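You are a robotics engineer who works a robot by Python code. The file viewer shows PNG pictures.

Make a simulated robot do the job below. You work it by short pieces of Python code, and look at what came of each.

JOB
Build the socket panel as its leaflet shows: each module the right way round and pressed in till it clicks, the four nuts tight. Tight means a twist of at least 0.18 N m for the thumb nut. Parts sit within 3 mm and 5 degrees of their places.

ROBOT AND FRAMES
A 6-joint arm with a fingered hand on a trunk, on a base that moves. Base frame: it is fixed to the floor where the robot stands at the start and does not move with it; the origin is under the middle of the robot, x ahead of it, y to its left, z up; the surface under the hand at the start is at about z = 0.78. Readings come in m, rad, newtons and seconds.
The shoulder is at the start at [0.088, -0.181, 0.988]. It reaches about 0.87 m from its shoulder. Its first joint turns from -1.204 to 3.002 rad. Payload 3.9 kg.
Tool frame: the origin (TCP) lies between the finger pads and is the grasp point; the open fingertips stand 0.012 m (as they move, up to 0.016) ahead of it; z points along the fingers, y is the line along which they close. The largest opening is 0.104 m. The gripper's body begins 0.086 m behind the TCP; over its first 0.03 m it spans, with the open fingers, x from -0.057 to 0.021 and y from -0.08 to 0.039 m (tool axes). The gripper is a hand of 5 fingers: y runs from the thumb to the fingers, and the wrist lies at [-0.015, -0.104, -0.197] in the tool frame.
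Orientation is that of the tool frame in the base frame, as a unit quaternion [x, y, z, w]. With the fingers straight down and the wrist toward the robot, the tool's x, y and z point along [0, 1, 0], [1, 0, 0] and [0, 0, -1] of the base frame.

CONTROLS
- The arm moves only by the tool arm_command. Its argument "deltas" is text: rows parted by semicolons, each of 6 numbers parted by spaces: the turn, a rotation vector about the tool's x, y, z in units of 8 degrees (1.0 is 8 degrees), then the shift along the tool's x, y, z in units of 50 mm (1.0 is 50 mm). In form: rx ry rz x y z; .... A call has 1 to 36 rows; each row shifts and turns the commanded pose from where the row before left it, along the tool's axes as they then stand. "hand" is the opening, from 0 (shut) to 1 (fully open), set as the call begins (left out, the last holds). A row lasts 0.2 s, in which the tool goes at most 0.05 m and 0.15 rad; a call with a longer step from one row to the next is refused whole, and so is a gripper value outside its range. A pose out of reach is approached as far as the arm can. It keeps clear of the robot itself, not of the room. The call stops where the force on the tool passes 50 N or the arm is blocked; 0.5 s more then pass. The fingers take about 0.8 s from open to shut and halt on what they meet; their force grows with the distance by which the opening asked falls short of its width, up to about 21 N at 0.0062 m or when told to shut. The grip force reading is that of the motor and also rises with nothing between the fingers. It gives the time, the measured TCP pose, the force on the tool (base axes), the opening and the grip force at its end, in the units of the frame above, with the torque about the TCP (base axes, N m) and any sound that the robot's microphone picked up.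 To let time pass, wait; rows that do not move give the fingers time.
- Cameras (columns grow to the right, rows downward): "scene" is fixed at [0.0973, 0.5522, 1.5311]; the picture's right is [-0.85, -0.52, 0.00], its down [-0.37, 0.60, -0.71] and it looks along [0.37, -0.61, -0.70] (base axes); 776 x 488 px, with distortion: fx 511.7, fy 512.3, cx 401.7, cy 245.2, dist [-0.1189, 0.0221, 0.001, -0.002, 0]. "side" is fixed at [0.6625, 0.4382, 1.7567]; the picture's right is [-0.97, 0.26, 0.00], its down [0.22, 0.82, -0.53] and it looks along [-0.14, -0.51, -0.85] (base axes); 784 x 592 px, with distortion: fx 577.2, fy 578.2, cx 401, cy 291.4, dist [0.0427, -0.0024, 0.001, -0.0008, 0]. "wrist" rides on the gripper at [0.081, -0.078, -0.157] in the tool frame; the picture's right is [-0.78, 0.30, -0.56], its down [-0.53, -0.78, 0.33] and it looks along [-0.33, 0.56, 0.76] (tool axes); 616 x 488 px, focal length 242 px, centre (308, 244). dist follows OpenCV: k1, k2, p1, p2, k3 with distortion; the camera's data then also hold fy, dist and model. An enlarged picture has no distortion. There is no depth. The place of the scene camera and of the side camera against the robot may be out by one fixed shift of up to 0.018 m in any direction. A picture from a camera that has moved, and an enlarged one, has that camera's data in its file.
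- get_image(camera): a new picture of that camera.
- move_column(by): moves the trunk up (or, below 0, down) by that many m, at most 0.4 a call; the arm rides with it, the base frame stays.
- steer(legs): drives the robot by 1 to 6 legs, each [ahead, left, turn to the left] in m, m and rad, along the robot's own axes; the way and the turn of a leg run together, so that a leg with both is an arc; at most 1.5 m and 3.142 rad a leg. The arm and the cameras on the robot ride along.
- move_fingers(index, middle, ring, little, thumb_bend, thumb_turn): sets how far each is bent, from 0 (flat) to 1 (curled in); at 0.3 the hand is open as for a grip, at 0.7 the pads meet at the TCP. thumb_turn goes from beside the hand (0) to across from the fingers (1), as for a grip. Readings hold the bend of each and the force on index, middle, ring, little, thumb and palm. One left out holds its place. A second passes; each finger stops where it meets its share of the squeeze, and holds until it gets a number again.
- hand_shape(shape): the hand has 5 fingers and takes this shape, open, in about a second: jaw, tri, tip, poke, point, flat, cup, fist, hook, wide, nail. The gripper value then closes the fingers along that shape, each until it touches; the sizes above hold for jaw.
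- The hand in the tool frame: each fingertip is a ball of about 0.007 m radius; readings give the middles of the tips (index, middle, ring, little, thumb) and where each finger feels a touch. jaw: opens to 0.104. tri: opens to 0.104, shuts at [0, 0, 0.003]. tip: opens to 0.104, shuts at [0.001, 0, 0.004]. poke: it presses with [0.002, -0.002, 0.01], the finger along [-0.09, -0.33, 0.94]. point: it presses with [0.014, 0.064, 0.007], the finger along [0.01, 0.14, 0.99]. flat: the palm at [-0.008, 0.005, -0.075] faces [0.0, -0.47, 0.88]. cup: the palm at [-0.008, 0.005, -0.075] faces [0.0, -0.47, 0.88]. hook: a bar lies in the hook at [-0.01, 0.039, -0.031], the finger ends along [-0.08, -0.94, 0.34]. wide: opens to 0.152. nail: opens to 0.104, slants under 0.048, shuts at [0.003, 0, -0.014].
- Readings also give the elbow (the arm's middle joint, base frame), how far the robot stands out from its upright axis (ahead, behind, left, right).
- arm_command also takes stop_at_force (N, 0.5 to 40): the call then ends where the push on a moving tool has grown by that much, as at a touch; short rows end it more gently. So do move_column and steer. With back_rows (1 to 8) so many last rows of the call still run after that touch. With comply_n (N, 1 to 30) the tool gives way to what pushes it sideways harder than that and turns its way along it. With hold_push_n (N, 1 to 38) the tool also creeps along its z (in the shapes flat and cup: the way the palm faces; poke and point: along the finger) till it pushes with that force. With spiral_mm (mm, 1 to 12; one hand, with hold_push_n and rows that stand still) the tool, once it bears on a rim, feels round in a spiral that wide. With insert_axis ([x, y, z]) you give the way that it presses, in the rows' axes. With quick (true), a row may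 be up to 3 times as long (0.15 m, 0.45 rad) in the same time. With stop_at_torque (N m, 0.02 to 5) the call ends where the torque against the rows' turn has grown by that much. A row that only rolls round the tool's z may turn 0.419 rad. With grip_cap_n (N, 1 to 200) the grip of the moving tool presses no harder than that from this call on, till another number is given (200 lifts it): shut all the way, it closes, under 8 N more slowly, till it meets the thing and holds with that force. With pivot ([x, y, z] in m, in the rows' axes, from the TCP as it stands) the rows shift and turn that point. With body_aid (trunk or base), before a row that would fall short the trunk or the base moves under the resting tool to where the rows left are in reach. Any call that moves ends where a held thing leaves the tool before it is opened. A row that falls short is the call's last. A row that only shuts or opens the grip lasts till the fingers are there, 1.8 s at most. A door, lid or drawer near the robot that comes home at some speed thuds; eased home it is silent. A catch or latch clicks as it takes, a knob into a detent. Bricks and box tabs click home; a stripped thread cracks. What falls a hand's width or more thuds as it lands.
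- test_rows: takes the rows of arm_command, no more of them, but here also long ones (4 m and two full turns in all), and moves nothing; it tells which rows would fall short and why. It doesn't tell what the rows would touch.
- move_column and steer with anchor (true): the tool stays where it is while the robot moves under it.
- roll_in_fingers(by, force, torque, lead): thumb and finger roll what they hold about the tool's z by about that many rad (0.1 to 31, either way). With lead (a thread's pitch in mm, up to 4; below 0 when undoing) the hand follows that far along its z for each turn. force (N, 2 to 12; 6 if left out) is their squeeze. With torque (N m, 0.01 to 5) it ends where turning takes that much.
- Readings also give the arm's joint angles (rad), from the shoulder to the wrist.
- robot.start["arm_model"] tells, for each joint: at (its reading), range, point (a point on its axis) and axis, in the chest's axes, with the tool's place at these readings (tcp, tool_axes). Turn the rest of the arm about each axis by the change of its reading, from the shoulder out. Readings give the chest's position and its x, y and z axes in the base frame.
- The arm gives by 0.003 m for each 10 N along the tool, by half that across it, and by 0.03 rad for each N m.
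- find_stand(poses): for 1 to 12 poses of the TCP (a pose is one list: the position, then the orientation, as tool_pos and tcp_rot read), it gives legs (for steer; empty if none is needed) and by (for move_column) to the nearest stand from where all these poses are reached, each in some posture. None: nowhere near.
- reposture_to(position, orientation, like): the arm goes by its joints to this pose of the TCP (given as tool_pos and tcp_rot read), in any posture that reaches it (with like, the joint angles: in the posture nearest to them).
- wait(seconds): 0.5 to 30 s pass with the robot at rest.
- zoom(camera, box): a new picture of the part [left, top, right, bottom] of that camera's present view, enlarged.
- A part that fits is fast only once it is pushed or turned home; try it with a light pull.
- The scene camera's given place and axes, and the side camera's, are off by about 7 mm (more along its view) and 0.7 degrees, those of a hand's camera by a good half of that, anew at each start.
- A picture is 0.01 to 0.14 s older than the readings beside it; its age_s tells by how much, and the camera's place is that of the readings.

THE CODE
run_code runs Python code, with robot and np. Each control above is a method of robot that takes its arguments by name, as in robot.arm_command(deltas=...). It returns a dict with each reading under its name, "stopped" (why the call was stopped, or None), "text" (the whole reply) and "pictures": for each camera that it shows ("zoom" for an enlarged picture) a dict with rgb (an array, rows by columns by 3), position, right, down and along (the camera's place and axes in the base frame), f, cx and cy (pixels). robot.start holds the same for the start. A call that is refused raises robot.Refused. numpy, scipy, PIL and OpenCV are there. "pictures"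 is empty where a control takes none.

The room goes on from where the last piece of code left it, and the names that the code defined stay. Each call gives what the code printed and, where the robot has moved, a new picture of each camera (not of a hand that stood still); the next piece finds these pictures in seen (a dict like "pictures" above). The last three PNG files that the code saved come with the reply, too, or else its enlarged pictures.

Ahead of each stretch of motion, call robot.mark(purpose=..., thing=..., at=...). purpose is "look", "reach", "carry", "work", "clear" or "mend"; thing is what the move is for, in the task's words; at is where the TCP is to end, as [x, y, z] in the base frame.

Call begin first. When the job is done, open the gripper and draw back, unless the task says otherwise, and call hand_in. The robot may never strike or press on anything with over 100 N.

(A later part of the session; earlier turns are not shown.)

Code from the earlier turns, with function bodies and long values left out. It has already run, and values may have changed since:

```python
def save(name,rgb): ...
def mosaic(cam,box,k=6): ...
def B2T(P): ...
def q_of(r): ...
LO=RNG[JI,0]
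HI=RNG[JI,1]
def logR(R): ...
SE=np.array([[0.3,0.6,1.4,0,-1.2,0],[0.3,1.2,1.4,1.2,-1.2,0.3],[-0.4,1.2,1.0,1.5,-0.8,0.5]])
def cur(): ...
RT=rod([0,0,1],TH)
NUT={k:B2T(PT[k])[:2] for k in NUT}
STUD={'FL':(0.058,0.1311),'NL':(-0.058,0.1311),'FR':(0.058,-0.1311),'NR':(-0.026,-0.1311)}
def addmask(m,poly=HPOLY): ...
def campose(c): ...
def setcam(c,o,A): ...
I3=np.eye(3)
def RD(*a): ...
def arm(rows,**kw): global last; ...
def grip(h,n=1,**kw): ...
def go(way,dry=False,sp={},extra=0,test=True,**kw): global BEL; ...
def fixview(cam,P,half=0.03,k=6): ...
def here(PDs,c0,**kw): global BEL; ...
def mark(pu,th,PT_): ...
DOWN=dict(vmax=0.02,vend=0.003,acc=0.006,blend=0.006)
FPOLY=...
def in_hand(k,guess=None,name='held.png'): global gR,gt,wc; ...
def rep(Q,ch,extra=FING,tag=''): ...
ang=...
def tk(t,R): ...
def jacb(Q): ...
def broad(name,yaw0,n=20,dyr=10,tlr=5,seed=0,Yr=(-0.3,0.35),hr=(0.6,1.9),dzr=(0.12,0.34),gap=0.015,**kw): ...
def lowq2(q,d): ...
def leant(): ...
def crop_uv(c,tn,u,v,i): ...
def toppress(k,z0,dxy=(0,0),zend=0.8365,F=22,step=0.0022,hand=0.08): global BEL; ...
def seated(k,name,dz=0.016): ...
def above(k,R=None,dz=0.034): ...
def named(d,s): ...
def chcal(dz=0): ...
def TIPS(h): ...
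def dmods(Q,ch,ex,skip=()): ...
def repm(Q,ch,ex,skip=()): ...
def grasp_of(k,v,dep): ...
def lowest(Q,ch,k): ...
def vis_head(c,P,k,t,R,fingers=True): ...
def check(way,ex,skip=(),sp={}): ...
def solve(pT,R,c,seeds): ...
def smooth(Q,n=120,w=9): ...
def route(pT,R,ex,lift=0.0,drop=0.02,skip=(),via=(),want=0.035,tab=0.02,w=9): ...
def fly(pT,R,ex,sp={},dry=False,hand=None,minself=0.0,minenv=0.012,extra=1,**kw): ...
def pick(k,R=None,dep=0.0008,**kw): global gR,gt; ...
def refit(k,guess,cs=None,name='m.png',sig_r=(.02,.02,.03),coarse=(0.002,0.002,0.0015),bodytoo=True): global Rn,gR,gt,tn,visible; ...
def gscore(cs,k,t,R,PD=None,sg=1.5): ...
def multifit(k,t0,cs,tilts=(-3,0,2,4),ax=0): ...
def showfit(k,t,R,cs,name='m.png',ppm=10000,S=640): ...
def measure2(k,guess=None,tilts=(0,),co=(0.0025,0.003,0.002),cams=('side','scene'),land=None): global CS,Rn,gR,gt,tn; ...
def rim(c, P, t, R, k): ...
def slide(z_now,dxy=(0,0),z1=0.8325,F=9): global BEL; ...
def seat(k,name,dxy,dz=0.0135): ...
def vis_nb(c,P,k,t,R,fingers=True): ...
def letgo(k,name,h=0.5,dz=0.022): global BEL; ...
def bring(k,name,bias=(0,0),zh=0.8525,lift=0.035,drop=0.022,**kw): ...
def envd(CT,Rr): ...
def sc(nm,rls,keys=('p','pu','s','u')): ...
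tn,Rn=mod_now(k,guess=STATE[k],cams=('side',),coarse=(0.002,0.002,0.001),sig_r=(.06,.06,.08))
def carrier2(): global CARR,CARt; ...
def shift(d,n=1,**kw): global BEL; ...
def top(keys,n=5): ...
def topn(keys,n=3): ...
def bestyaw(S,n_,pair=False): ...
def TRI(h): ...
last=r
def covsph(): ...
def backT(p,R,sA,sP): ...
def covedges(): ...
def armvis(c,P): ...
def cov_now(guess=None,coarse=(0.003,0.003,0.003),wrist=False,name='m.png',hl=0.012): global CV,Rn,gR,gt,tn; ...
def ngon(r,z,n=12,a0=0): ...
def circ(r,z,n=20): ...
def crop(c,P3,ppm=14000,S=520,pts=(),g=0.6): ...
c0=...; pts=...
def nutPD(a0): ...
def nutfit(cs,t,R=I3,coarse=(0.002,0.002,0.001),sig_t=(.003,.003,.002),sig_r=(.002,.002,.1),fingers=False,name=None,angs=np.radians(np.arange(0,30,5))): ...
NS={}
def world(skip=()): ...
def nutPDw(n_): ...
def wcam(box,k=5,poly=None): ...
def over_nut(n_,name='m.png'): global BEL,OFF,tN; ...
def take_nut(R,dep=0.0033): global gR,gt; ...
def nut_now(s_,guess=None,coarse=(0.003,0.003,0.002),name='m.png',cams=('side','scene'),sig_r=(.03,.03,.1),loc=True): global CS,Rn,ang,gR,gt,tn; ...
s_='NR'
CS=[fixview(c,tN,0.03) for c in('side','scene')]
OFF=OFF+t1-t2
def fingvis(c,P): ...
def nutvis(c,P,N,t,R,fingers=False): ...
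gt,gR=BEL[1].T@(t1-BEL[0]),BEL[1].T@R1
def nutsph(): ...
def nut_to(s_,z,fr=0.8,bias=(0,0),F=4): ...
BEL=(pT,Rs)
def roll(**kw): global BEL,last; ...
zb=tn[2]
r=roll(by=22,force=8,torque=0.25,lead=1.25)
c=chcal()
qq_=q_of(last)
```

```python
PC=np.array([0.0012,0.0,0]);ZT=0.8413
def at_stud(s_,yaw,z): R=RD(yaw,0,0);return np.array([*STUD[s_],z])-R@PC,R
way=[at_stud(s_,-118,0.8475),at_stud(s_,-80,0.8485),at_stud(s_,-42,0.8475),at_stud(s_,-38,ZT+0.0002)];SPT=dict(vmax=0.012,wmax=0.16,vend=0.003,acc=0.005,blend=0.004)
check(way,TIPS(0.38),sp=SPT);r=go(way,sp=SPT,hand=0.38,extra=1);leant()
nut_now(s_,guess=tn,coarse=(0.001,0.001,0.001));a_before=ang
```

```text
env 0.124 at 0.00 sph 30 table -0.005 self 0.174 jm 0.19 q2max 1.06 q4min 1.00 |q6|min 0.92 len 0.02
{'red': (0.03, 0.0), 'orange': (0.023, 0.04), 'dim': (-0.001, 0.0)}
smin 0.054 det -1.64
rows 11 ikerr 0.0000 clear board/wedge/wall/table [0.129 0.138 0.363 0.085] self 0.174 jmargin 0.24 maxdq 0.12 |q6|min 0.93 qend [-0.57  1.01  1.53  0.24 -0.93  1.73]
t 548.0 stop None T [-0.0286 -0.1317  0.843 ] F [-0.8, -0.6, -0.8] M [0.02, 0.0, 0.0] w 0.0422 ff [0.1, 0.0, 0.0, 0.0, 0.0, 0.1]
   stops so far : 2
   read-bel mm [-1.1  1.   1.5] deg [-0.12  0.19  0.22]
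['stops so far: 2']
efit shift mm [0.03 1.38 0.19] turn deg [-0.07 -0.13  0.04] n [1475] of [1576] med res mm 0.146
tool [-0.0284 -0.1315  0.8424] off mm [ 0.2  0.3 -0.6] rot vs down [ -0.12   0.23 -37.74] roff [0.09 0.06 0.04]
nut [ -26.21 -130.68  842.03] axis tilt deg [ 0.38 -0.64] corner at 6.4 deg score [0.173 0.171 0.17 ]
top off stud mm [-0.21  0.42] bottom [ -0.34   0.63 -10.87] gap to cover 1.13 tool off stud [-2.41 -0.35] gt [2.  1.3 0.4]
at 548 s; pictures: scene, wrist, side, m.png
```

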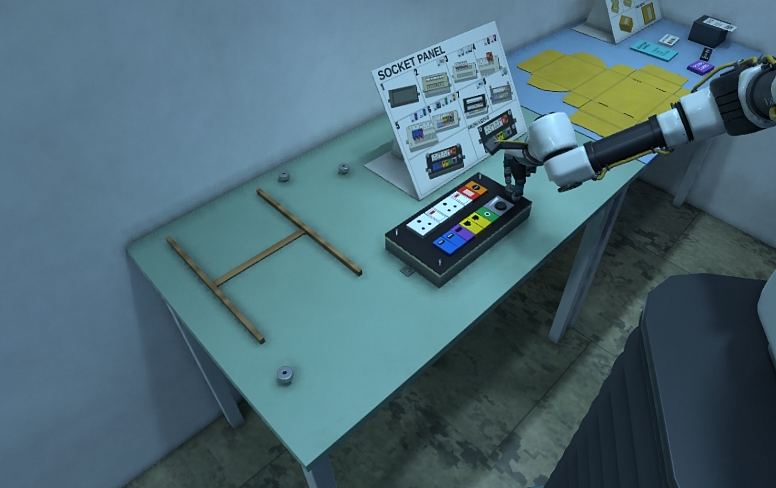

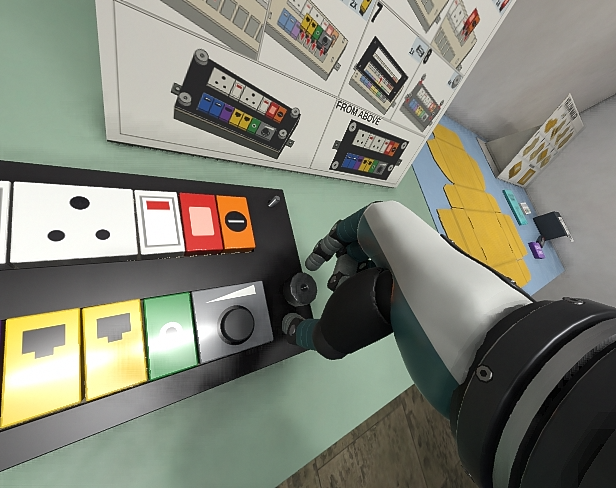

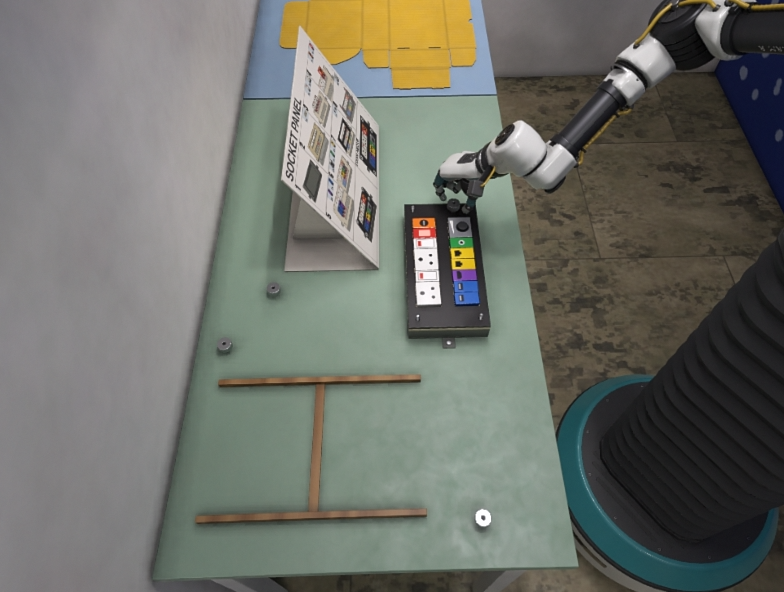

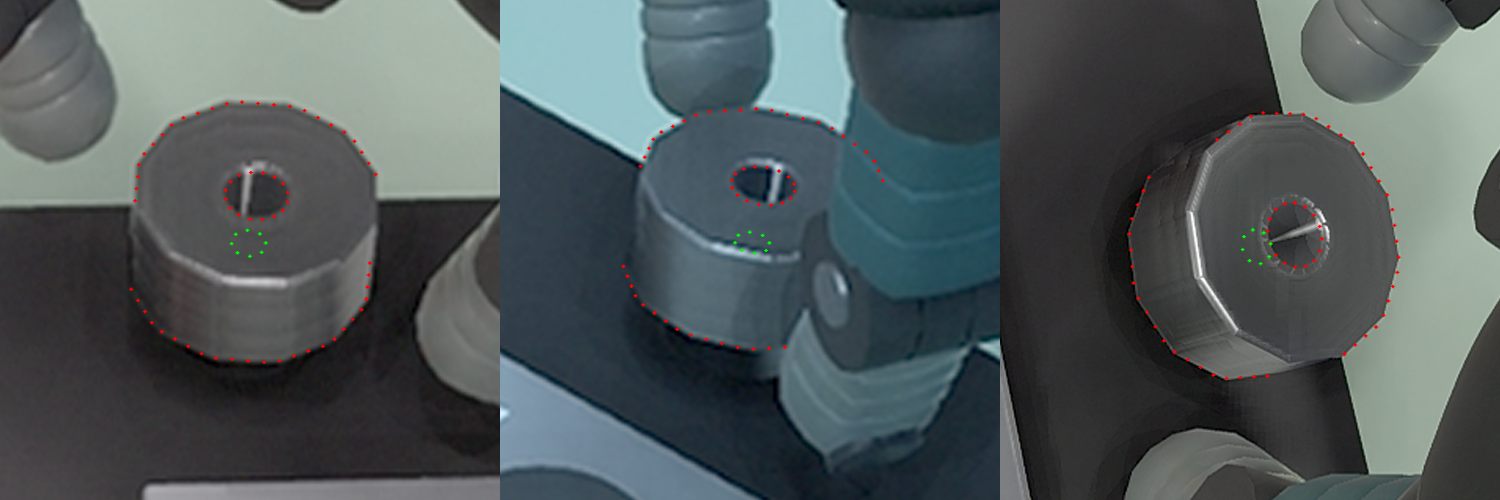

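```python
def twist(deg=54,step=3.0,T=0.25,piv=None):
    global BEL
    y0=np.degrees(logR(RT.T@cur()[1]@RD().T))[2];piv=[float(gt[0]),float(gt[1]),0.0] if piv is None else piv
    r=arm([np.r_[0,0,step/8,0,0,0.0014*step/360/0.05]]*int(round(deg/step)),stop_at_torque=T,pivot=piv);BEL=(B2T(cur()[0])+OFF,RT.T@cur()[1])
    print('turned deg %.1f'%(y0-np.degrees(logR(BEL[1]@RD().T))[2]),'torque z',r['torque'][2],'tips',np.array(r['fingertips'])[[0,4]].tolist());leant();return r
grip(0.0,n=2);r=twist()
nut_now(s_,guess=tn,coarse=(0.001,0.001,0.001))
```

```text
t 550.4 stop None T [-0.0288 -0.1332  0.8422] F [-2.9, -1.2, -0.1] M [-0.02, 0.0, -0.03] w 0.0229 ff [14.4, 0.0, 0.0, 0.0, 13.0, 0.0]
   mean force : [-0.45, -0.31, 0.08]
   touch : [[0.003, 0.0134, 0.0032], None, None, None, [0.0024, -0.0116, 0.0028]]
   stops so far : 2
   tips [[0.0005, 0.0175, 0.0027], [-0.0091, -0.0043, -0.0545], [-0.0001, -0.0166, 0.0013]] gripF 20.8
t 553.7 stop stopped in row 13: the torque grew by the amount asked; the commanded pose is now the measured one T [-0.0296 -0.1326  0.8407] F [-1.8, -0.1, -0.7] M [0.02, 0.01, 0.24] w 0.019 ff [19.7, 0.1, 0.1, 0.0, 20.0, 0.0]
   touch : [[0.0, 0.0137, 0.0025], None, None, None, [0.0018, -0.0118, 0.0034]]
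   stops so far : 2
   stopped in row 13 : the torque grew by the amount asked; the commanded pose is now the measured one
turned deg 31.0 torque z 0.24 tips [[0.0007, 0.0156, 0.0028], [0.0009, -0.0159, 0.0026]]
['stops so far: 2', 'stopped in row 13: the torque grew by the amount asked; the commanded pose is now the measured one']
efit shift mm [0.47 0.88 0.25] turn deg [ 0.26 -0.12  0.02] n [1184] of [1255] med res mm 0.148
tool [-0.0286 -0.1303  0.8419] off mm [1.  2.3 1.2] rot vs down [ -0.47   0.19 -68.83] roff [-0.37  0.    0.03]
nut [ -26.2  -130.71  841.98] axis tilt deg [ 0.43 -1.26] corner at 14.7 deg score [0.162 0.154 0.151]
top off stud mm [-0.2   0.39] bottom [ -0.34   0.82 -10.92] gap to cover 1.08 tool off stud [-2.62  0.8 ] gt [ 2.1  1.2 -0.1]
at 554 s; pictures: scene, wrist, side, m.png
```

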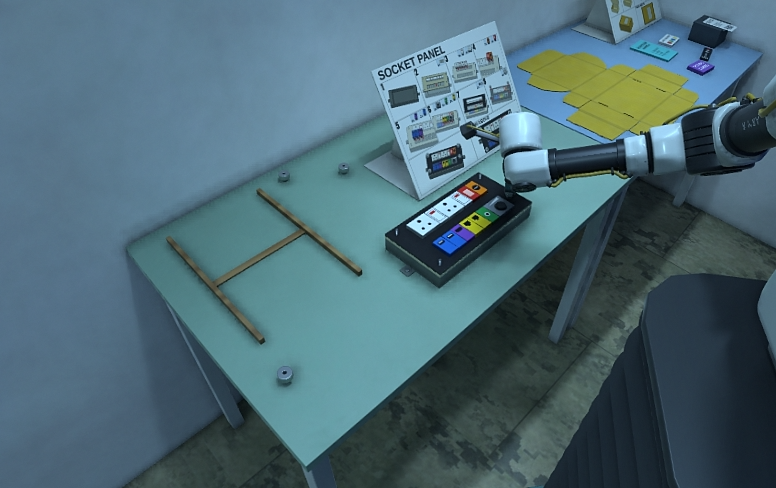

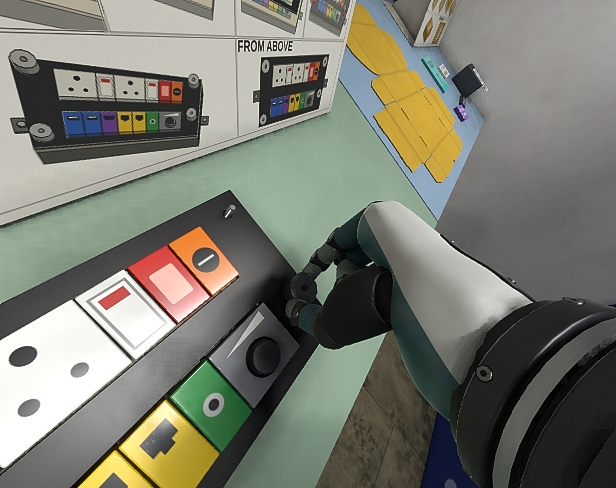

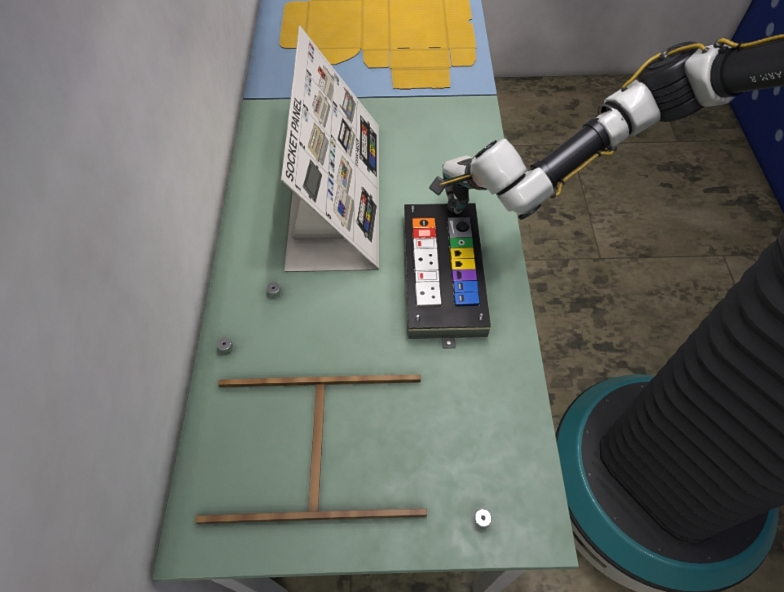

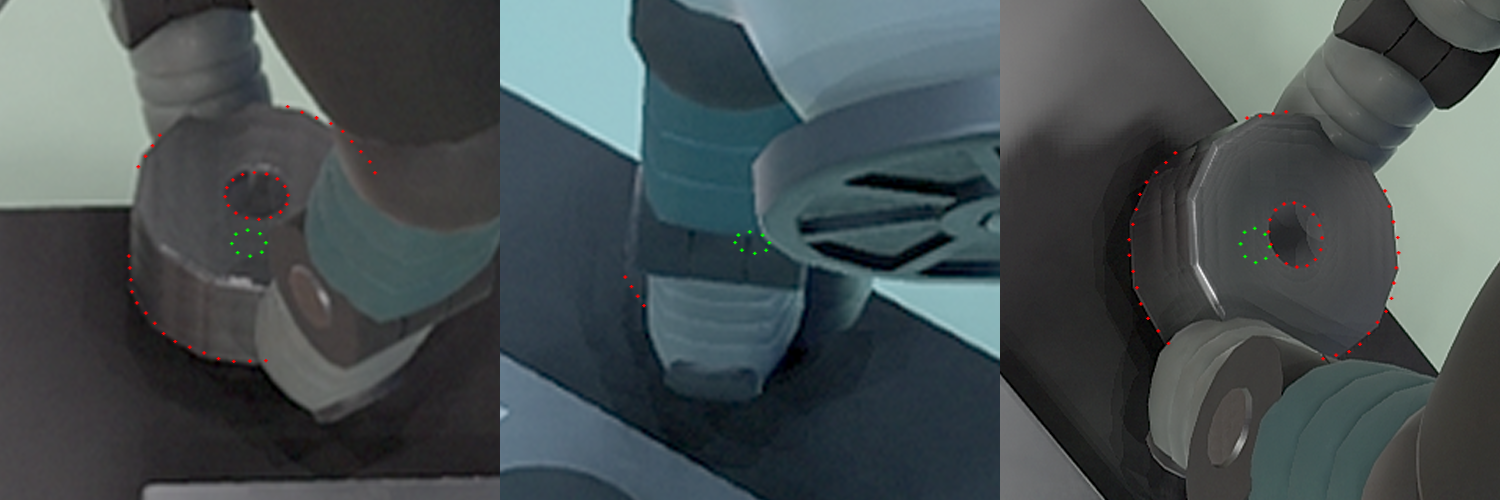

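```python
NDONE={'NR':0.24};del NUT['n4'];mark('clear','thumb nut',BEL[0]+[0,0,0.03])
d=BEL[1].T@np.array([0,0,1.])/0.05
r=arm([np.zeros(6)]+[np.r_[0,0,0,d*x] for x in(0.002,0.006,0.011,0.011)],hand=0.36);BEL=(B2T(cur()[0])+OFF,BEL[1]);leant()
n_='n3';tN=np.r_[NS[n_][0][:2],0.7979];c=chcal()
for y_ in(2,17,32,47,62,77):
    try:
        Qq=np.array([solve(tN+[0,0,h],RD(y_,0,0),c,[*SE]) for h in(0.0,0.035,0.07)]);print(y_,Qq[0].round(2),jacb(Qq)[1].round(3),end=' ');rep(Qq,c,TIPS(0.38))
    except AssertionError: print(y_,'no')
```

```text
t 555.9 stop None T [-0.0295 -0.1319  0.8729] F [0.2, 0.1, 0.5] M [0.01, 0.03, 0.0] w 0.0372 ff [0.1, 0.0, 0.1, 0.0, 0.0, 0.1]
   stops so far : 2
['stops so far: 2']
2 [ 0.59 -0.22  0.62 -0.8  -0.83  1.11] [0.058 0.076 0.089]  env 0.445 at 0.00 sph 35 table -0.032 self 0.007 jm 0.14 q2max -0.22 q4min 0.62 |q6|min 0.83 len 0.07
17 [ 0.53 -0.19  0.76 -0.59 -0.76  0.7 ] [0.066 0.082 0.095]  env 0.439 at 0.22 sph 35 table -0.032 self 0.000 jm 0.17 q2max -0.19 q4min 0.76 |q6|min 0.76 len 0.07
32 [ 0.51 -0.16  0.85 -0.3  -0.74  0.26] [0.075 0.091 0.103]  env 0.432 at 0.22 sph 35 table -0.032 self 0.003 jm 0.22 q2max -0.16 q4min 0.85 |q6|min 0.74 len 0.07
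47 [ 0.53 -0.11  0.89  0.   -0.78 -0.17] [0.085 0.102 0.113]  env 0.429 at 0.22 sph 35 table -0.032 self 0.014 jm 0.27 q2max -0.11 q4min 0.89 |q6|min 0.78 len 0.07
62 [ 0.58 -0.06  0.85  0.27 -0.86 -0.55] [0.074 0.093 0.107]  env 0.417 at 0.00 sph 18 table -0.032 self 0.031 jm 0.33 q2max -0.06 q4min 0.85 |q6|min 0.86 len 0.07
77 [ 0.68 -0.02  0.71  0.49 -0.94 -0.91] [0.05  0.074 0.09 ]  env 0.399 at 0.00 sph 18 table -0.032 self 0.052 jm 0.38 q2max -0.02 q4min 0.71 |q6|min 0.94 len 0.07
at 556 s; pictures: scene, wrist, side
```

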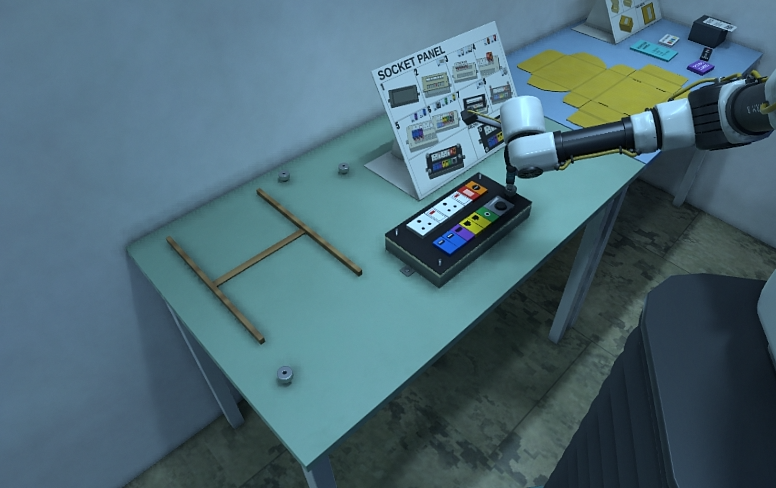

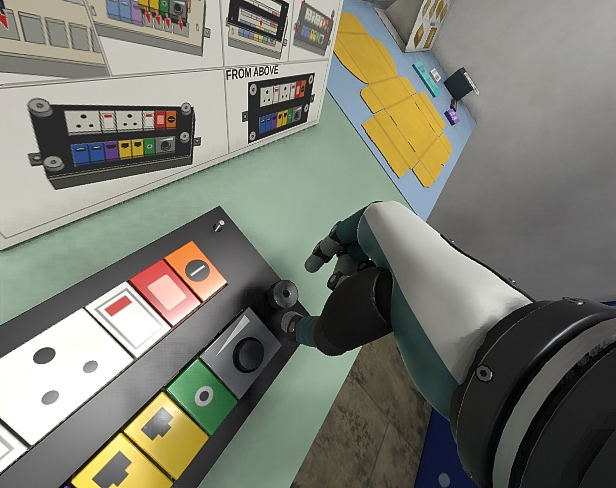

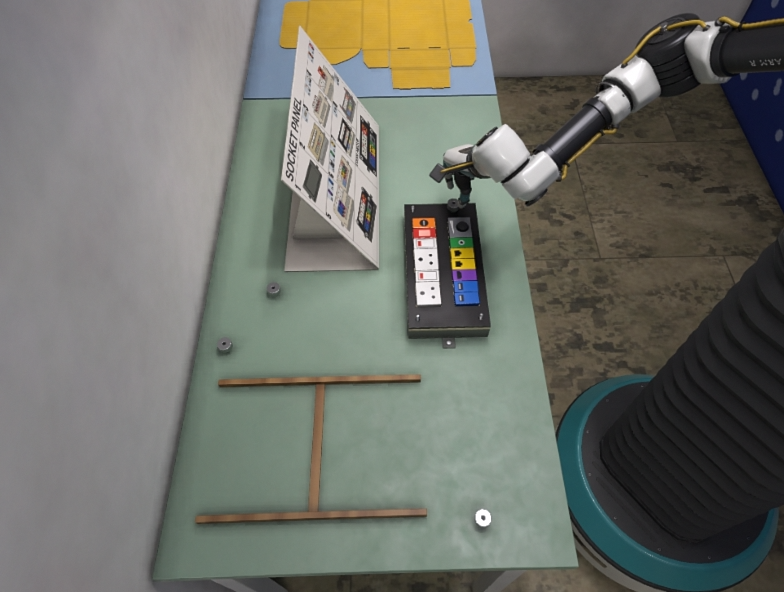

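```python
def over_nut(n_,name='m.png'):
    global OFF,BEL,tN
    cw=wcam([225,245,345,365]);tN=np.r_[NS[n_][0][:2],0.7977]
    t1=nutfit([cw],tN-[0,0.001,0],sig_t=(.003,.003,.0001),name=name,angs=np.radians([NS[n_][2]]),coarse=(0.004,0.004,0))[0];OFF=tN-t1;BEL=(B2T(cur()[0])+OFF,RT.T@cur()[1]);print('OFF',(OFF*1000).round(1),'nut - tool mm',((tN-BEL[0])*1000).round(1))
def take_nut(R,dep=0.0036):
    global gt,gR
    p=tN+[0,0,-dep]-R@[0.001,0.0005,0.0036];r=go([(p+[0,0,0.014],R),(p,R)],sp=DOWN,stop_at_force=None) if False else go([(p+[0,0,0.014],R),(p,R)],sp=DOWN);grip(0.0,n=2);assert min(last['finger forces'][0],last['finger forces'][4])>3
    gt,gR=BEL[1].T@(tN-BEL[0]),BEL[1].T@I3;gt[:2]=[0.002,0.001]
NT=0.0202
mark('reach','thumb nut',tN+[0,0,0.0005]);Rb=RD(52,0,0)
r=fly(tN+[0,0,0.032]-Rb@[0.001,0.0005,0],Rb,TIPS(0.38),hand=0.38,lift=0.006,drop=0.02);assert r['stopped'] is None
over_nut(n_)
```

```text
env 0.135 at 0.26 sph 43 table -0.000 self 0.020 jm 0.30 q2max 1.00 q4min 1.04 |q6|min 0.93 len 0.62
{'sockA': (0.027, 0.4), 'sockB': (0.027, 0.28), 'sw1': (0.027, 0.32), 'sw2': (0.029, 0.21), 'red': (0.031, 0.18), 'orange': (0.033, 0.14), 'blue1': (0.038, 0.36), 'blue2': (0.037, 0.32), 'purple': (0.035, 0.28), 'yel1': (0.034, 0.25), 'yel2': (0.033, 0.21), 'green': (0.032, 0.17), 'dim': (0.03, 0.0)}
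smin 0.053
rows 20 ikerr 0.0000 clear board/wedge/wall/table [0.143 0.162 0.416 0.073] self 0.020 jmargin 0.30 maxdq 0.14 |q6|min 0.93 qend [ 0.52 -0.1   1.04  0.08 -0.93 -0.29]
 env 0.135 at 0.26 sph 43 table -0.000 self 0.020 jm 0.30 q2max 1.00 q4min 1.04 |q6|min 0.93 len 0.62
t 560.4 stop None T [-0.0225  0.4706  0.8296] F [-0.4, 0.8, 0.3] M [-0.03, 0.02, 0.02] w 0.0397 ff [0.0, 0.0, 0.0, 0.0, 0.0, 0.0]
   stops so far : 2
   read-bel mm [8.3 1.3 0.9] deg [ 0.14  0.09 -0.78] q [ 0.53 -0.09  1.01  0.09 -0.92 -0.28]
['stops so far: 2']
nut [-31.04 472.6  797.68] axis tilt deg [ 0.01 -0.02] corner at 3.4 deg score [0.051]
OFF [0.7 0.  0. ] nut - tool mm [ -8.5   2.  -31.9]
at 560 s; pictures: scene, wrist, side, m.png
```

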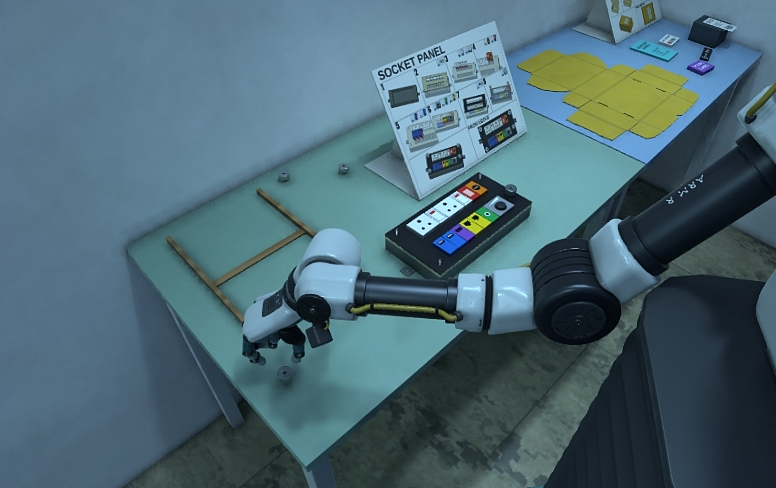

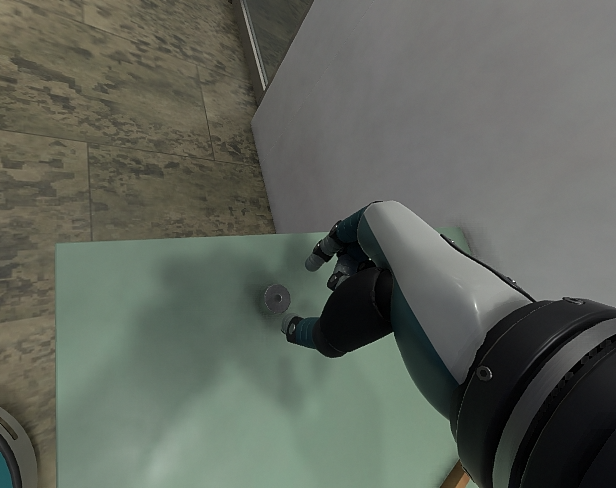

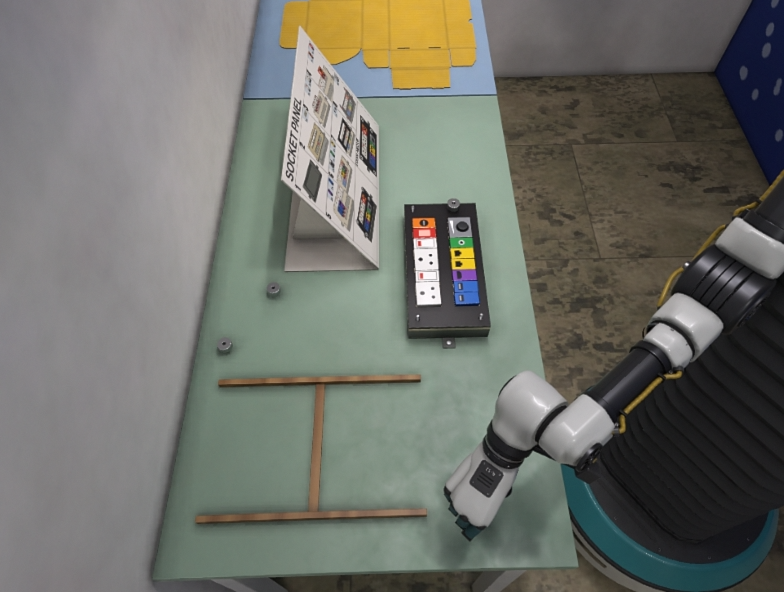

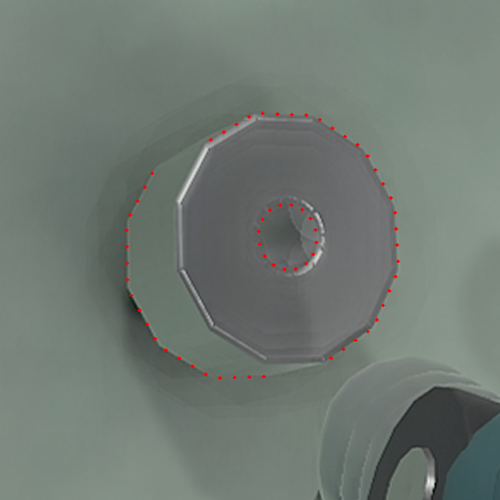

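```python
take_nut(Rb);s_='FR';mark('carry','thumb nut',[*STUD[s_],0.847])
Rs=RD(-22,0,0);pS=np.array([*STUD[s_],0.8585])-Rs@gt;print(gt)
r=fly(pS,Rs,TIPS(0.25)+nutsph(),lift=0.05,drop=0.016,dry=True)
```

```text
rows 4 ikerr 0.0000 clear board/wedge/wall/table [0.431 0.502 0.425 0.041] self 0.028 jmargin 0.31 maxdq 0.04 |q6|min 0.80 qend [ 0.55 -0.09  0.87  0.11 -0.8  -0.31]
t 561.9 stop None T [-0.0311  0.4708  0.7982] F [-0.4, 0.7, -0.1] M [-0.01, 0.0, -0.02] w 0.0397 ff [0.0, 0.1, 0.0, 0.0, 0.0, 0.0]
   stops so far : 2
   read-bel mm [-0.6 -0.8  0.5] deg [ 0.14  0.09 -0.16]
t 563.7 stop None T [-0.0312  0.4716  0.7967] F [-0.6, 0.2, -0.2] M [-0.03, 0.01, 0.0] w 0.0214 ff [8.2, 0.1, 0.0, 0.0, 8.5, 0.0]
   mean force : [0.04, -0.03, 0.28]
   touch : [[0.0021, 0.0133, 0.004], None, None, None, [0.0017, -0.0128, 0.0031]]
   stops so far : 2
   tips [[0.0001, 0.0173, 0.0033], [-0.0077, -0.003, -0.0553], [0.0, -0.0168, 0.0039]] gripF 9.9
[0.002 0.001 0.   ]
 env 0.066 at 1.00 sph 43 table -0.037 self 0.020 jm 0.30 q2max 1.03 q4min 0.90 |q6|min 0.74 len 0.67
{'sockA': (0.027, 0.63), 'sockB': (0.027, 0.8), 'sw1': (0.027, 0.74), 'sw2': (0.027, 0.86), 'red': (0.026, 0.9), 'orange': (0.023, 1.0)}
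smin 0.059
rows 21 ikerr 0.0000 clear board/wedge/wall/table [0.076 0.091 0.361 0.056] self 0.021 jmargin 0.30 maxdq 0.12 |q6|min 0.74 qend [-0.26  0.98  1.26  0.44 -0.74  1.11]
 env 0.066 at 0.99 sph 43 table -0.037 self 0.021 jm 0.30 q2max 1.03 q4min 0.90 |q6|min 0.74 len 0.67
22 every row is in reach
at 564 s; pictures: scene, wrist, side
```

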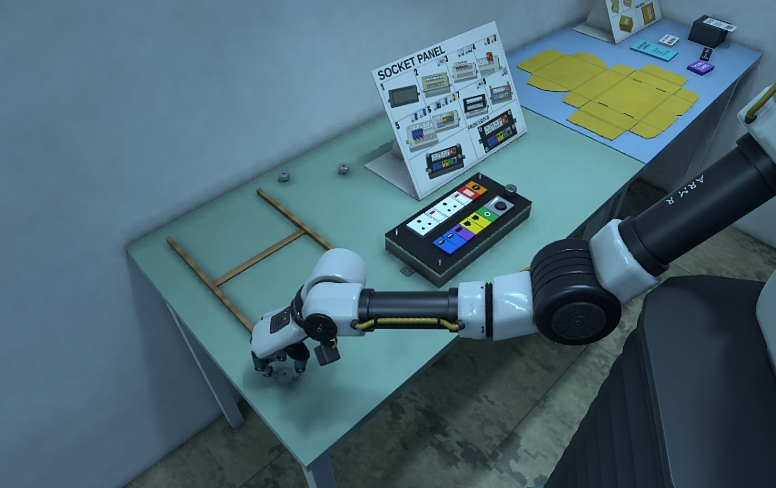

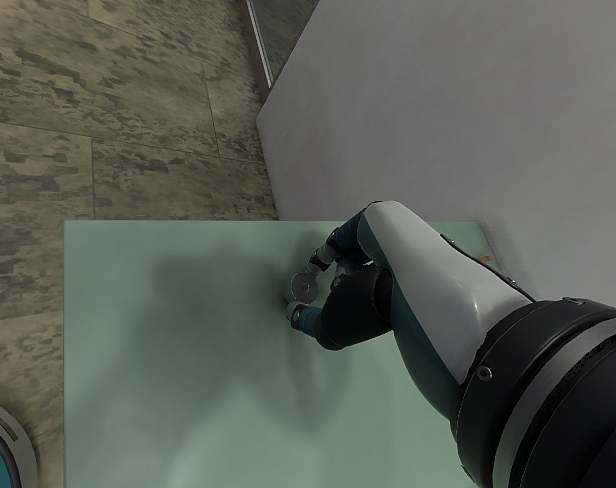

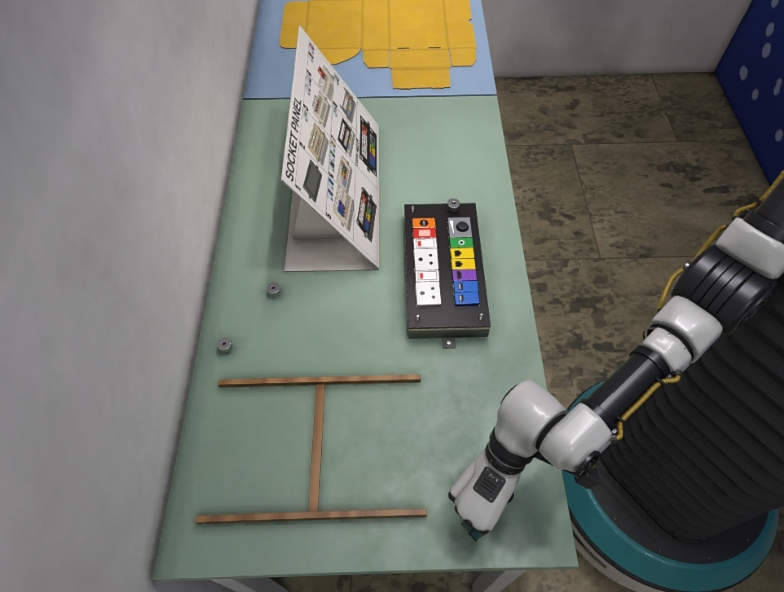

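```python
pS=np.array([*STUD[s_],0.8600])-Rs@gt
r=fly(pS,Rs,TIPS(0.25)+nutsph(),lift=0.05,drop=0.016);assert r['stopped'] is None
def nut_now(s_,guess=None,coarse=(0.003,0.003,0.002),name='m.png',cams=('side','scene'),sig_r=(.03,.03,.1),co2=0.003,angs=np.radians(np.arange(0,30,3.75))):
    global tn,Rn,gt,gR,CS,ang
    here(world(),np.r_[STUD[s_],0.83],box=(0,20,460,488),sig_r=(.003,)*3,coarse=(co2,co2,0.003),cstep=0.0005)
    t0=BEL[0]+BEL[1]@gt if guess is None else np.array(guess)
    CS=[fixview(c,t0,0.03) for c in cams]+[setcam(addmask(mosaic('wrist',[245,225,365,335],5),FPOLY),*campose(wc))]
    tn,Rn,ang=nutfit(CS,t0,coarse=coarse,sig_r=sig_r,fingers=True,name=name,angs=angs);gt,gR=BEL[1].T@(tn-BEL[0]),BEL[1].T@Rn
    bt=tn-NT*Rn[:,2];print('top off stud mm',((tn[:2]-STUD[s_])*1000).round(2),'bottom',((bt-[*STUD[s_],0.8337])*1000).round(2),'gap to cover %.2f'%((bt[2]-0.8217)*1000),'tool off stud',((BEL[0][:2]-STUD[s_])*1000).round(2),'gt',(gt*1000).round(1))
nut_now(s_)
```

```text
env 0.067 at 1.00 sph 43 table -0.037 self 0.020 jm 0.30 q2max 1.04 q4min 0.90 |q6|min 0.74 len 0.67
{'sockA': (0.027, 0.63), 'sockB': (0.027, 0.8), 'sw1': (0.027, 0.74), 'sw2': (0.027, 0.84), 'red': (0.027, 0.88), 'orange': (0.024, 1.0)}
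smin 0.059
rows 21 ikerr 0.0000 clear board/wedge/wall/table [0.076 0.092 0.361 0.056] self 0.021 jmargin 0.30 maxdq 0.12 |q6|min 0.74 qend [-0.26  0.98  1.26  0.44 -0.74  1.12]
 env 0.067 at 0.99 sph 43 table -0.037 self 0.021 jm 0.30 q2max 1.03 q4min 0.90 |q6|min 0.74 len 0.67
t 569.0 stop None T [ 0.0556 -0.1334  0.8604] F [-0.1, 0.2, -1.1] M [0.02, 0.0, 0.02] w 0.0207 ff [7.5, 0.0, 0.0, 0.0, 7.8, 0.0]
   touch : [[0.0024, 0.0131, 0.0039], None, None, None, [0.0019, -0.0122, 0.0036]]
   stops so far : 2
   read-bel mm [-0.  -0.8  0.4] deg [ 0.09  0.07 -0.06] q [-0.27  0.99  1.28  0.43 -0.75  1.14]
['stops so far: 2']
efit shift mm [1.03 0.2  0.  ] turn deg [-0.24  0.13 -0.02] n [1276] of [1331] med res mm 0.151
tool [ 0.0551 -0.1338  0.8585] off mm [-0.5 -0.4 -1.9] rot vs down [  0.22  -0.01 -22.08] roff [ 0.13 -0.13 -0.03]
nut [  57.12 -131.45  860.22] axis tilt deg [ 0.33 -0.18] corner at 20.8 deg score [0.175 0.175 0.174]
top off stud mm [-0.88 -0.35] bottom [-0.99 -0.28  6.32] gap to cover 18.32 tool off stud [-2.87 -2.72] gt [ 3.   0.9 -1.7]
at 569 s; pictures: scene, wrist, side, m.png
```

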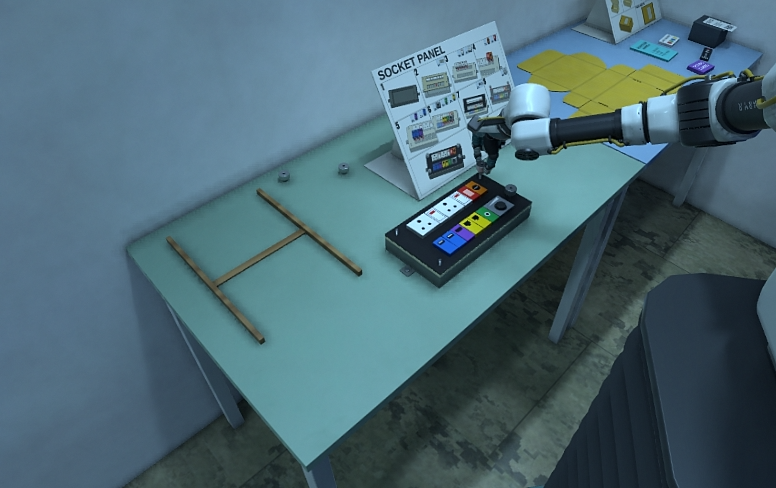

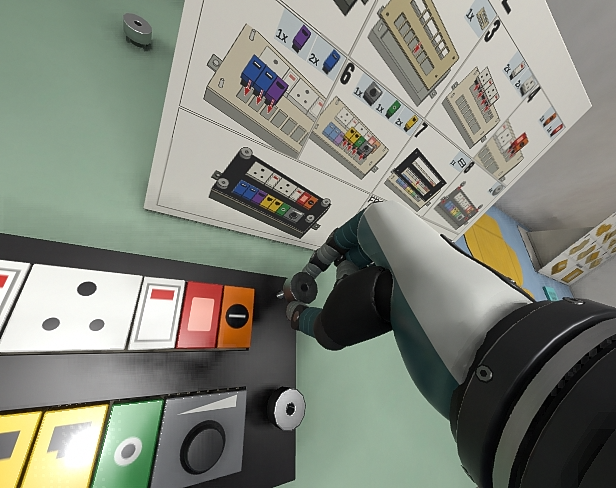

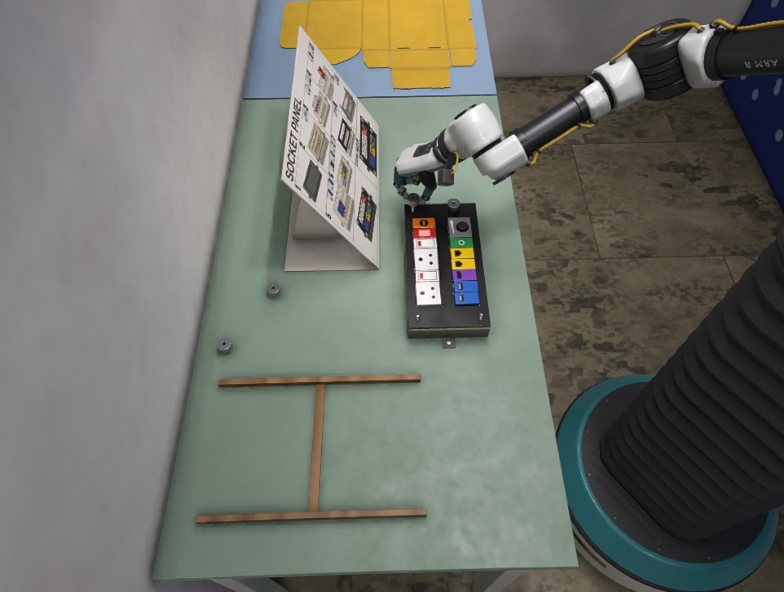

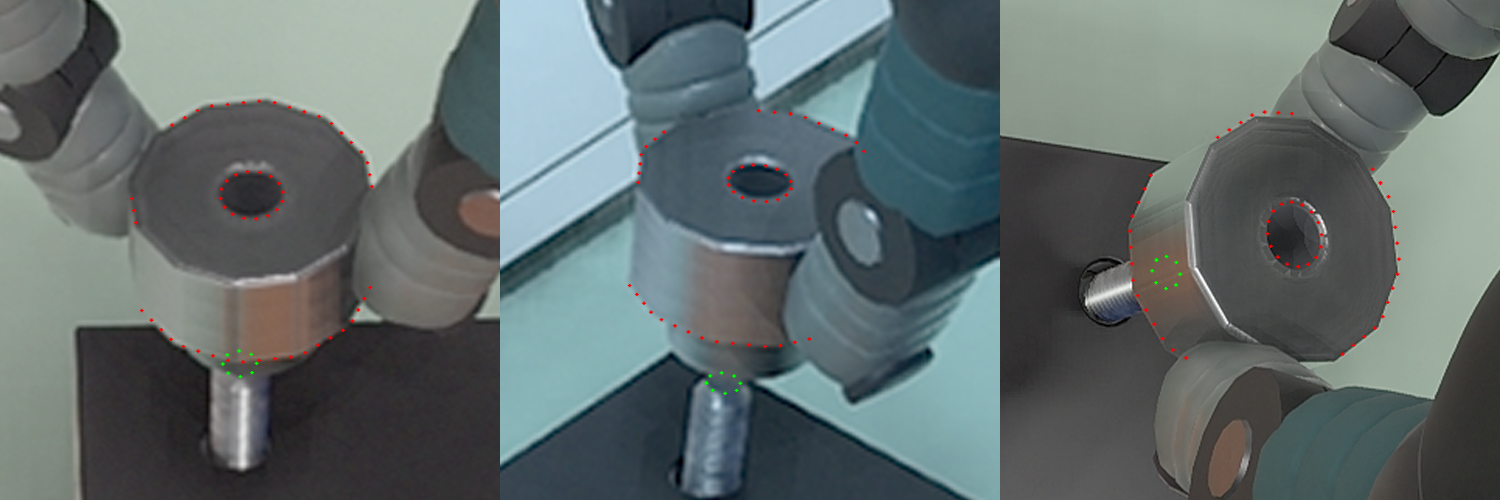

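```python
r=nut_to(s_,0.8355,fr=0.0,bias=(-0.0003,0.0003));leant();nut_now(s_)
def lower_nut(s_,zt=0.8458):
    global BEL
    bt=tn-NT*Rn[:,2];e=np.array([-0.0002,0.0004])-(bt[:2]-STUD[s_]);assert np.linalg.norm(e)<0.0013,e
    Rt=BEL[1].T;dz=tn[2]-zt;n=int(np.ceil((dz-0.0008)/0.0013));p0=B2T(cur()[0])
    rows=[np.r_[0,0,0,Rt@np.r_[e*0.7,-0.0008]/0.05]]+[np.r_[0,0,0,Rt@np.array([0,0,-(dz-0.0008)/n])/0.05]]*n+[np.zeros(6)]
    r=arm(rows,stop_at_force=4.5);leant();dzr=B2T(cur()[0])[2]-p0[2];nut_now(s_,guess=tn+[0,0,dzr],coarse=(0.002,0.002,0.003))
lower_nut(s_)
```

```text
rows 2 ikerr 0.0000 clear board/wedge/wall/table [0.074 0.092 0.363 0.097] self 0.208 jmargin 0.92 maxdq 0.01 |q6|min 0.75 qend [-0.22  0.95  1.24  0.42 -0.75  1.09]
t 569.9 stop None T [ 0.0573 -0.134   0.8554] F [0.7, 0.1, -0.2] M [0.0, -0.01, -0.02] w 0.0207 ff [7.5, 0.1, 0.1, 0.1, 7.9, 0.0]
   touch : [[0.0019, 0.0128, 0.0042], None, None, None, [0.0016, -0.0124, 0.0035]]
   stops so far : 2
   read-bel mm [ 1.  -1.2 -0.5] deg [-0.21  0.05  0.03]
['stops so far: 2']
efit shift mm [0.02 0.22 0.98] turn deg [-0.23  0.02  0.03] n [1268] of [1326] med res mm 0.151
tool [ 0.0566 -0.1325  0.8542] off mm [-0.8  1.6 -1.2] rot vs down [  0.17  -0.04 -22.05] roff [ 0.16 -0.08  0.  ]
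nut [  58.5  -130.1   856.01] axis tilt deg [-0.18 -0.74] corner at 20.6 deg score [0.175 0.174 0.174]
top off stud mm [0.5 1. ] bottom [0.56 1.27 2.11] gap to cover 14.11 tool off stud [-1.45 -1.39] gt [ 3.   0.9 -1.8]
t 572.4 stop None T [ 0.0557 -0.1339  0.846 ] F [0.9, -1.7, -1.0] M [-0.04, -0.03, -0.03] w 0.0203 ff [9.3, 0.0, 0.0, 0.0, 7.8, 0.0]
   touch : [[0.0023, 0.0132, 0.0041], None, None, None, [0.0018, -0.0118, 0.0025]]
   stops so far : 2
['stops so far: 2']
efit shift mm [-0.56  0.89  1.08] turn deg [-0.07  0.02 -0.03] n [1212] of [1278] med res mm 0.141
tool [ 0.0555 -0.1332  0.8446] off mm [-0.3  0.8 -1.4] rot vs down [  0.03  -0.07 -22.08] roff [ 0.01 -0.07 -0.02]
nut [  57.77 -130.86  845.99] axis tilt deg [-0.92 -0.99] corner at 20.6 deg score [0.178 0.178 0.178]
top off stud mm [-0.23  0.24] bottom [ 0.09  0.59 -7.9 ] gap to cover 4.10 tool off stud [-2.54 -2.06] gt [ 3.   1.3 -1.4]
at 572 s; pictures: scene, wrist, side, m.png
```

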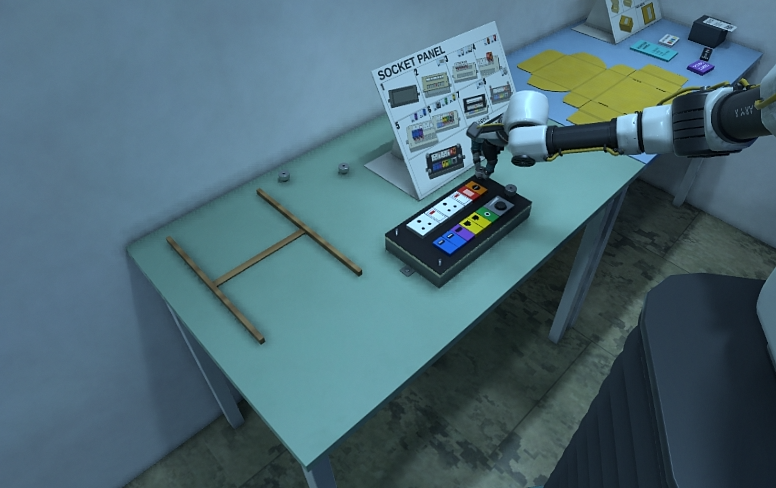

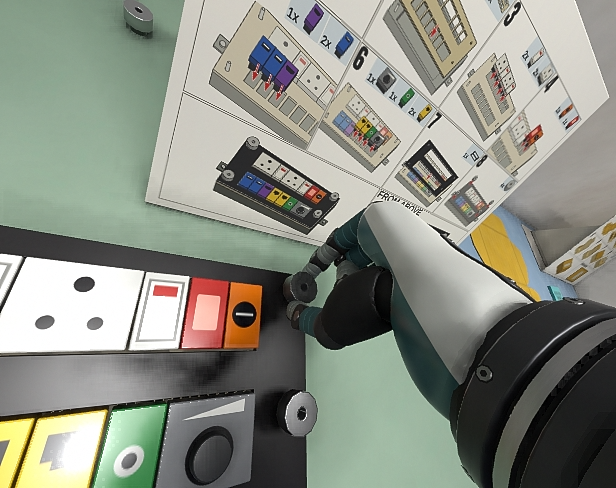

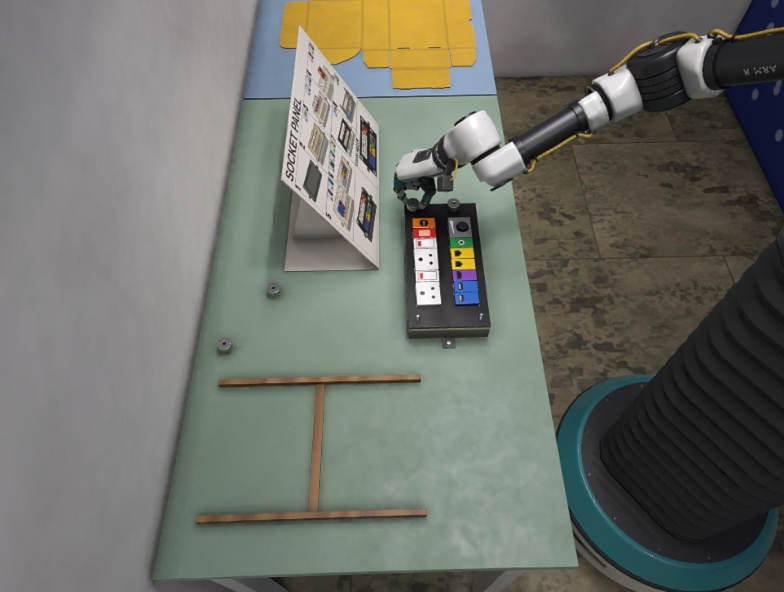

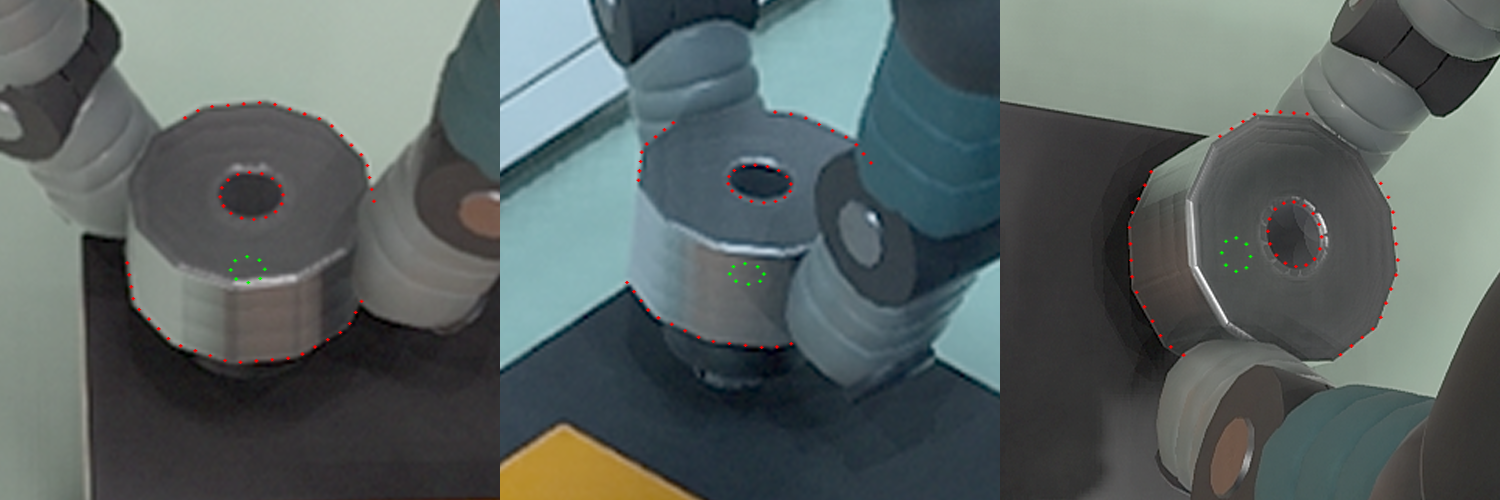

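```python
mark('work','thumb nut',[*STUD[s_],0.8415])
shift(BEL[1]@np.array([gt[0]-0.0016,gt[1]-0.0003,-0.0006]));zb=tn[2]
r=roll(by=22,force=10,torque=0.07,lead=1.1);print(r['stopped'])
nut_now(s_,guess=[*STUD[s_],0.8422],coarse=(0.001,0.001,0.003));print('sank mm',(zb-tn[2])*1000)
```

```text
t 573.4 stop None T [ 0.0568 -0.1328  0.8451] F [0.2, 0.7, -3.8] M [0.02, 0.04, 0.0] w 0.0179 ff [18.7, 0.1, 0.1, 0.0, 19.5, 0.0]
   touch : [[0.0002, 0.012, 0.0039], None, None, None, [0.0028, -0.0119, 0.0033]]
   stops so far : 2
t 632.7 stop the twist at the wrist rose to the torque asked for T [ 0.057  -0.1323  0.8423] F [-0.1, 1.1, 0.7] M [-0.01, 0.01, 0.0] w 0.0312 ff [0.0, 0.0, 0.0, 0.0, 0.0, 0.0]
['fingertips: [[-0.0004, 0.0207, 0.0039], [-0.008, -0.0035, -0.0525], [-0.025, -0.0062, -0.0594], [-0.0367, -0.0066, -0.0646], [0.003, -0.0225, 0.0021]]', 'joint angles: [-0.202, 0.925, 0.0, 1.21, 0.4, -0.737, 1.073]', 'stops so far: 2', 'fingers rolled: 21.188', 'strokes: 30', 'stopped: the twist at the wrist rose to the torque asked for']
the twist at the wrist rose to the torque asked for
efit shift mm [ 0.93  0.16 -0.64] turn deg [ 0.   -0.11  0.01] n [1170] of [1218] med res mm 0.143
tool [ 0.0575 -0.1318  0.842 ] off mm [ 0.5  0.5 -0.3] rot vs down [  0.06  -0.04 -21.93] roff [-0.02  0.04 -0.03]
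nut [  57.81 -130.99  841.72] axis tilt deg [-0.61 -0.51] corner at 15.9 deg score [0.171 0.171 0.171]
top off stud mm [-0.19  0.11] bottom [  0.03   0.29 -12.18] gap to cover -0.18 tool off stud [-0.53 -0.7 ] gt [0.9 0.  0.2]
sank mm 4.274338546878531
at 633 s; pictures: scene, wrist, side, m.png
```

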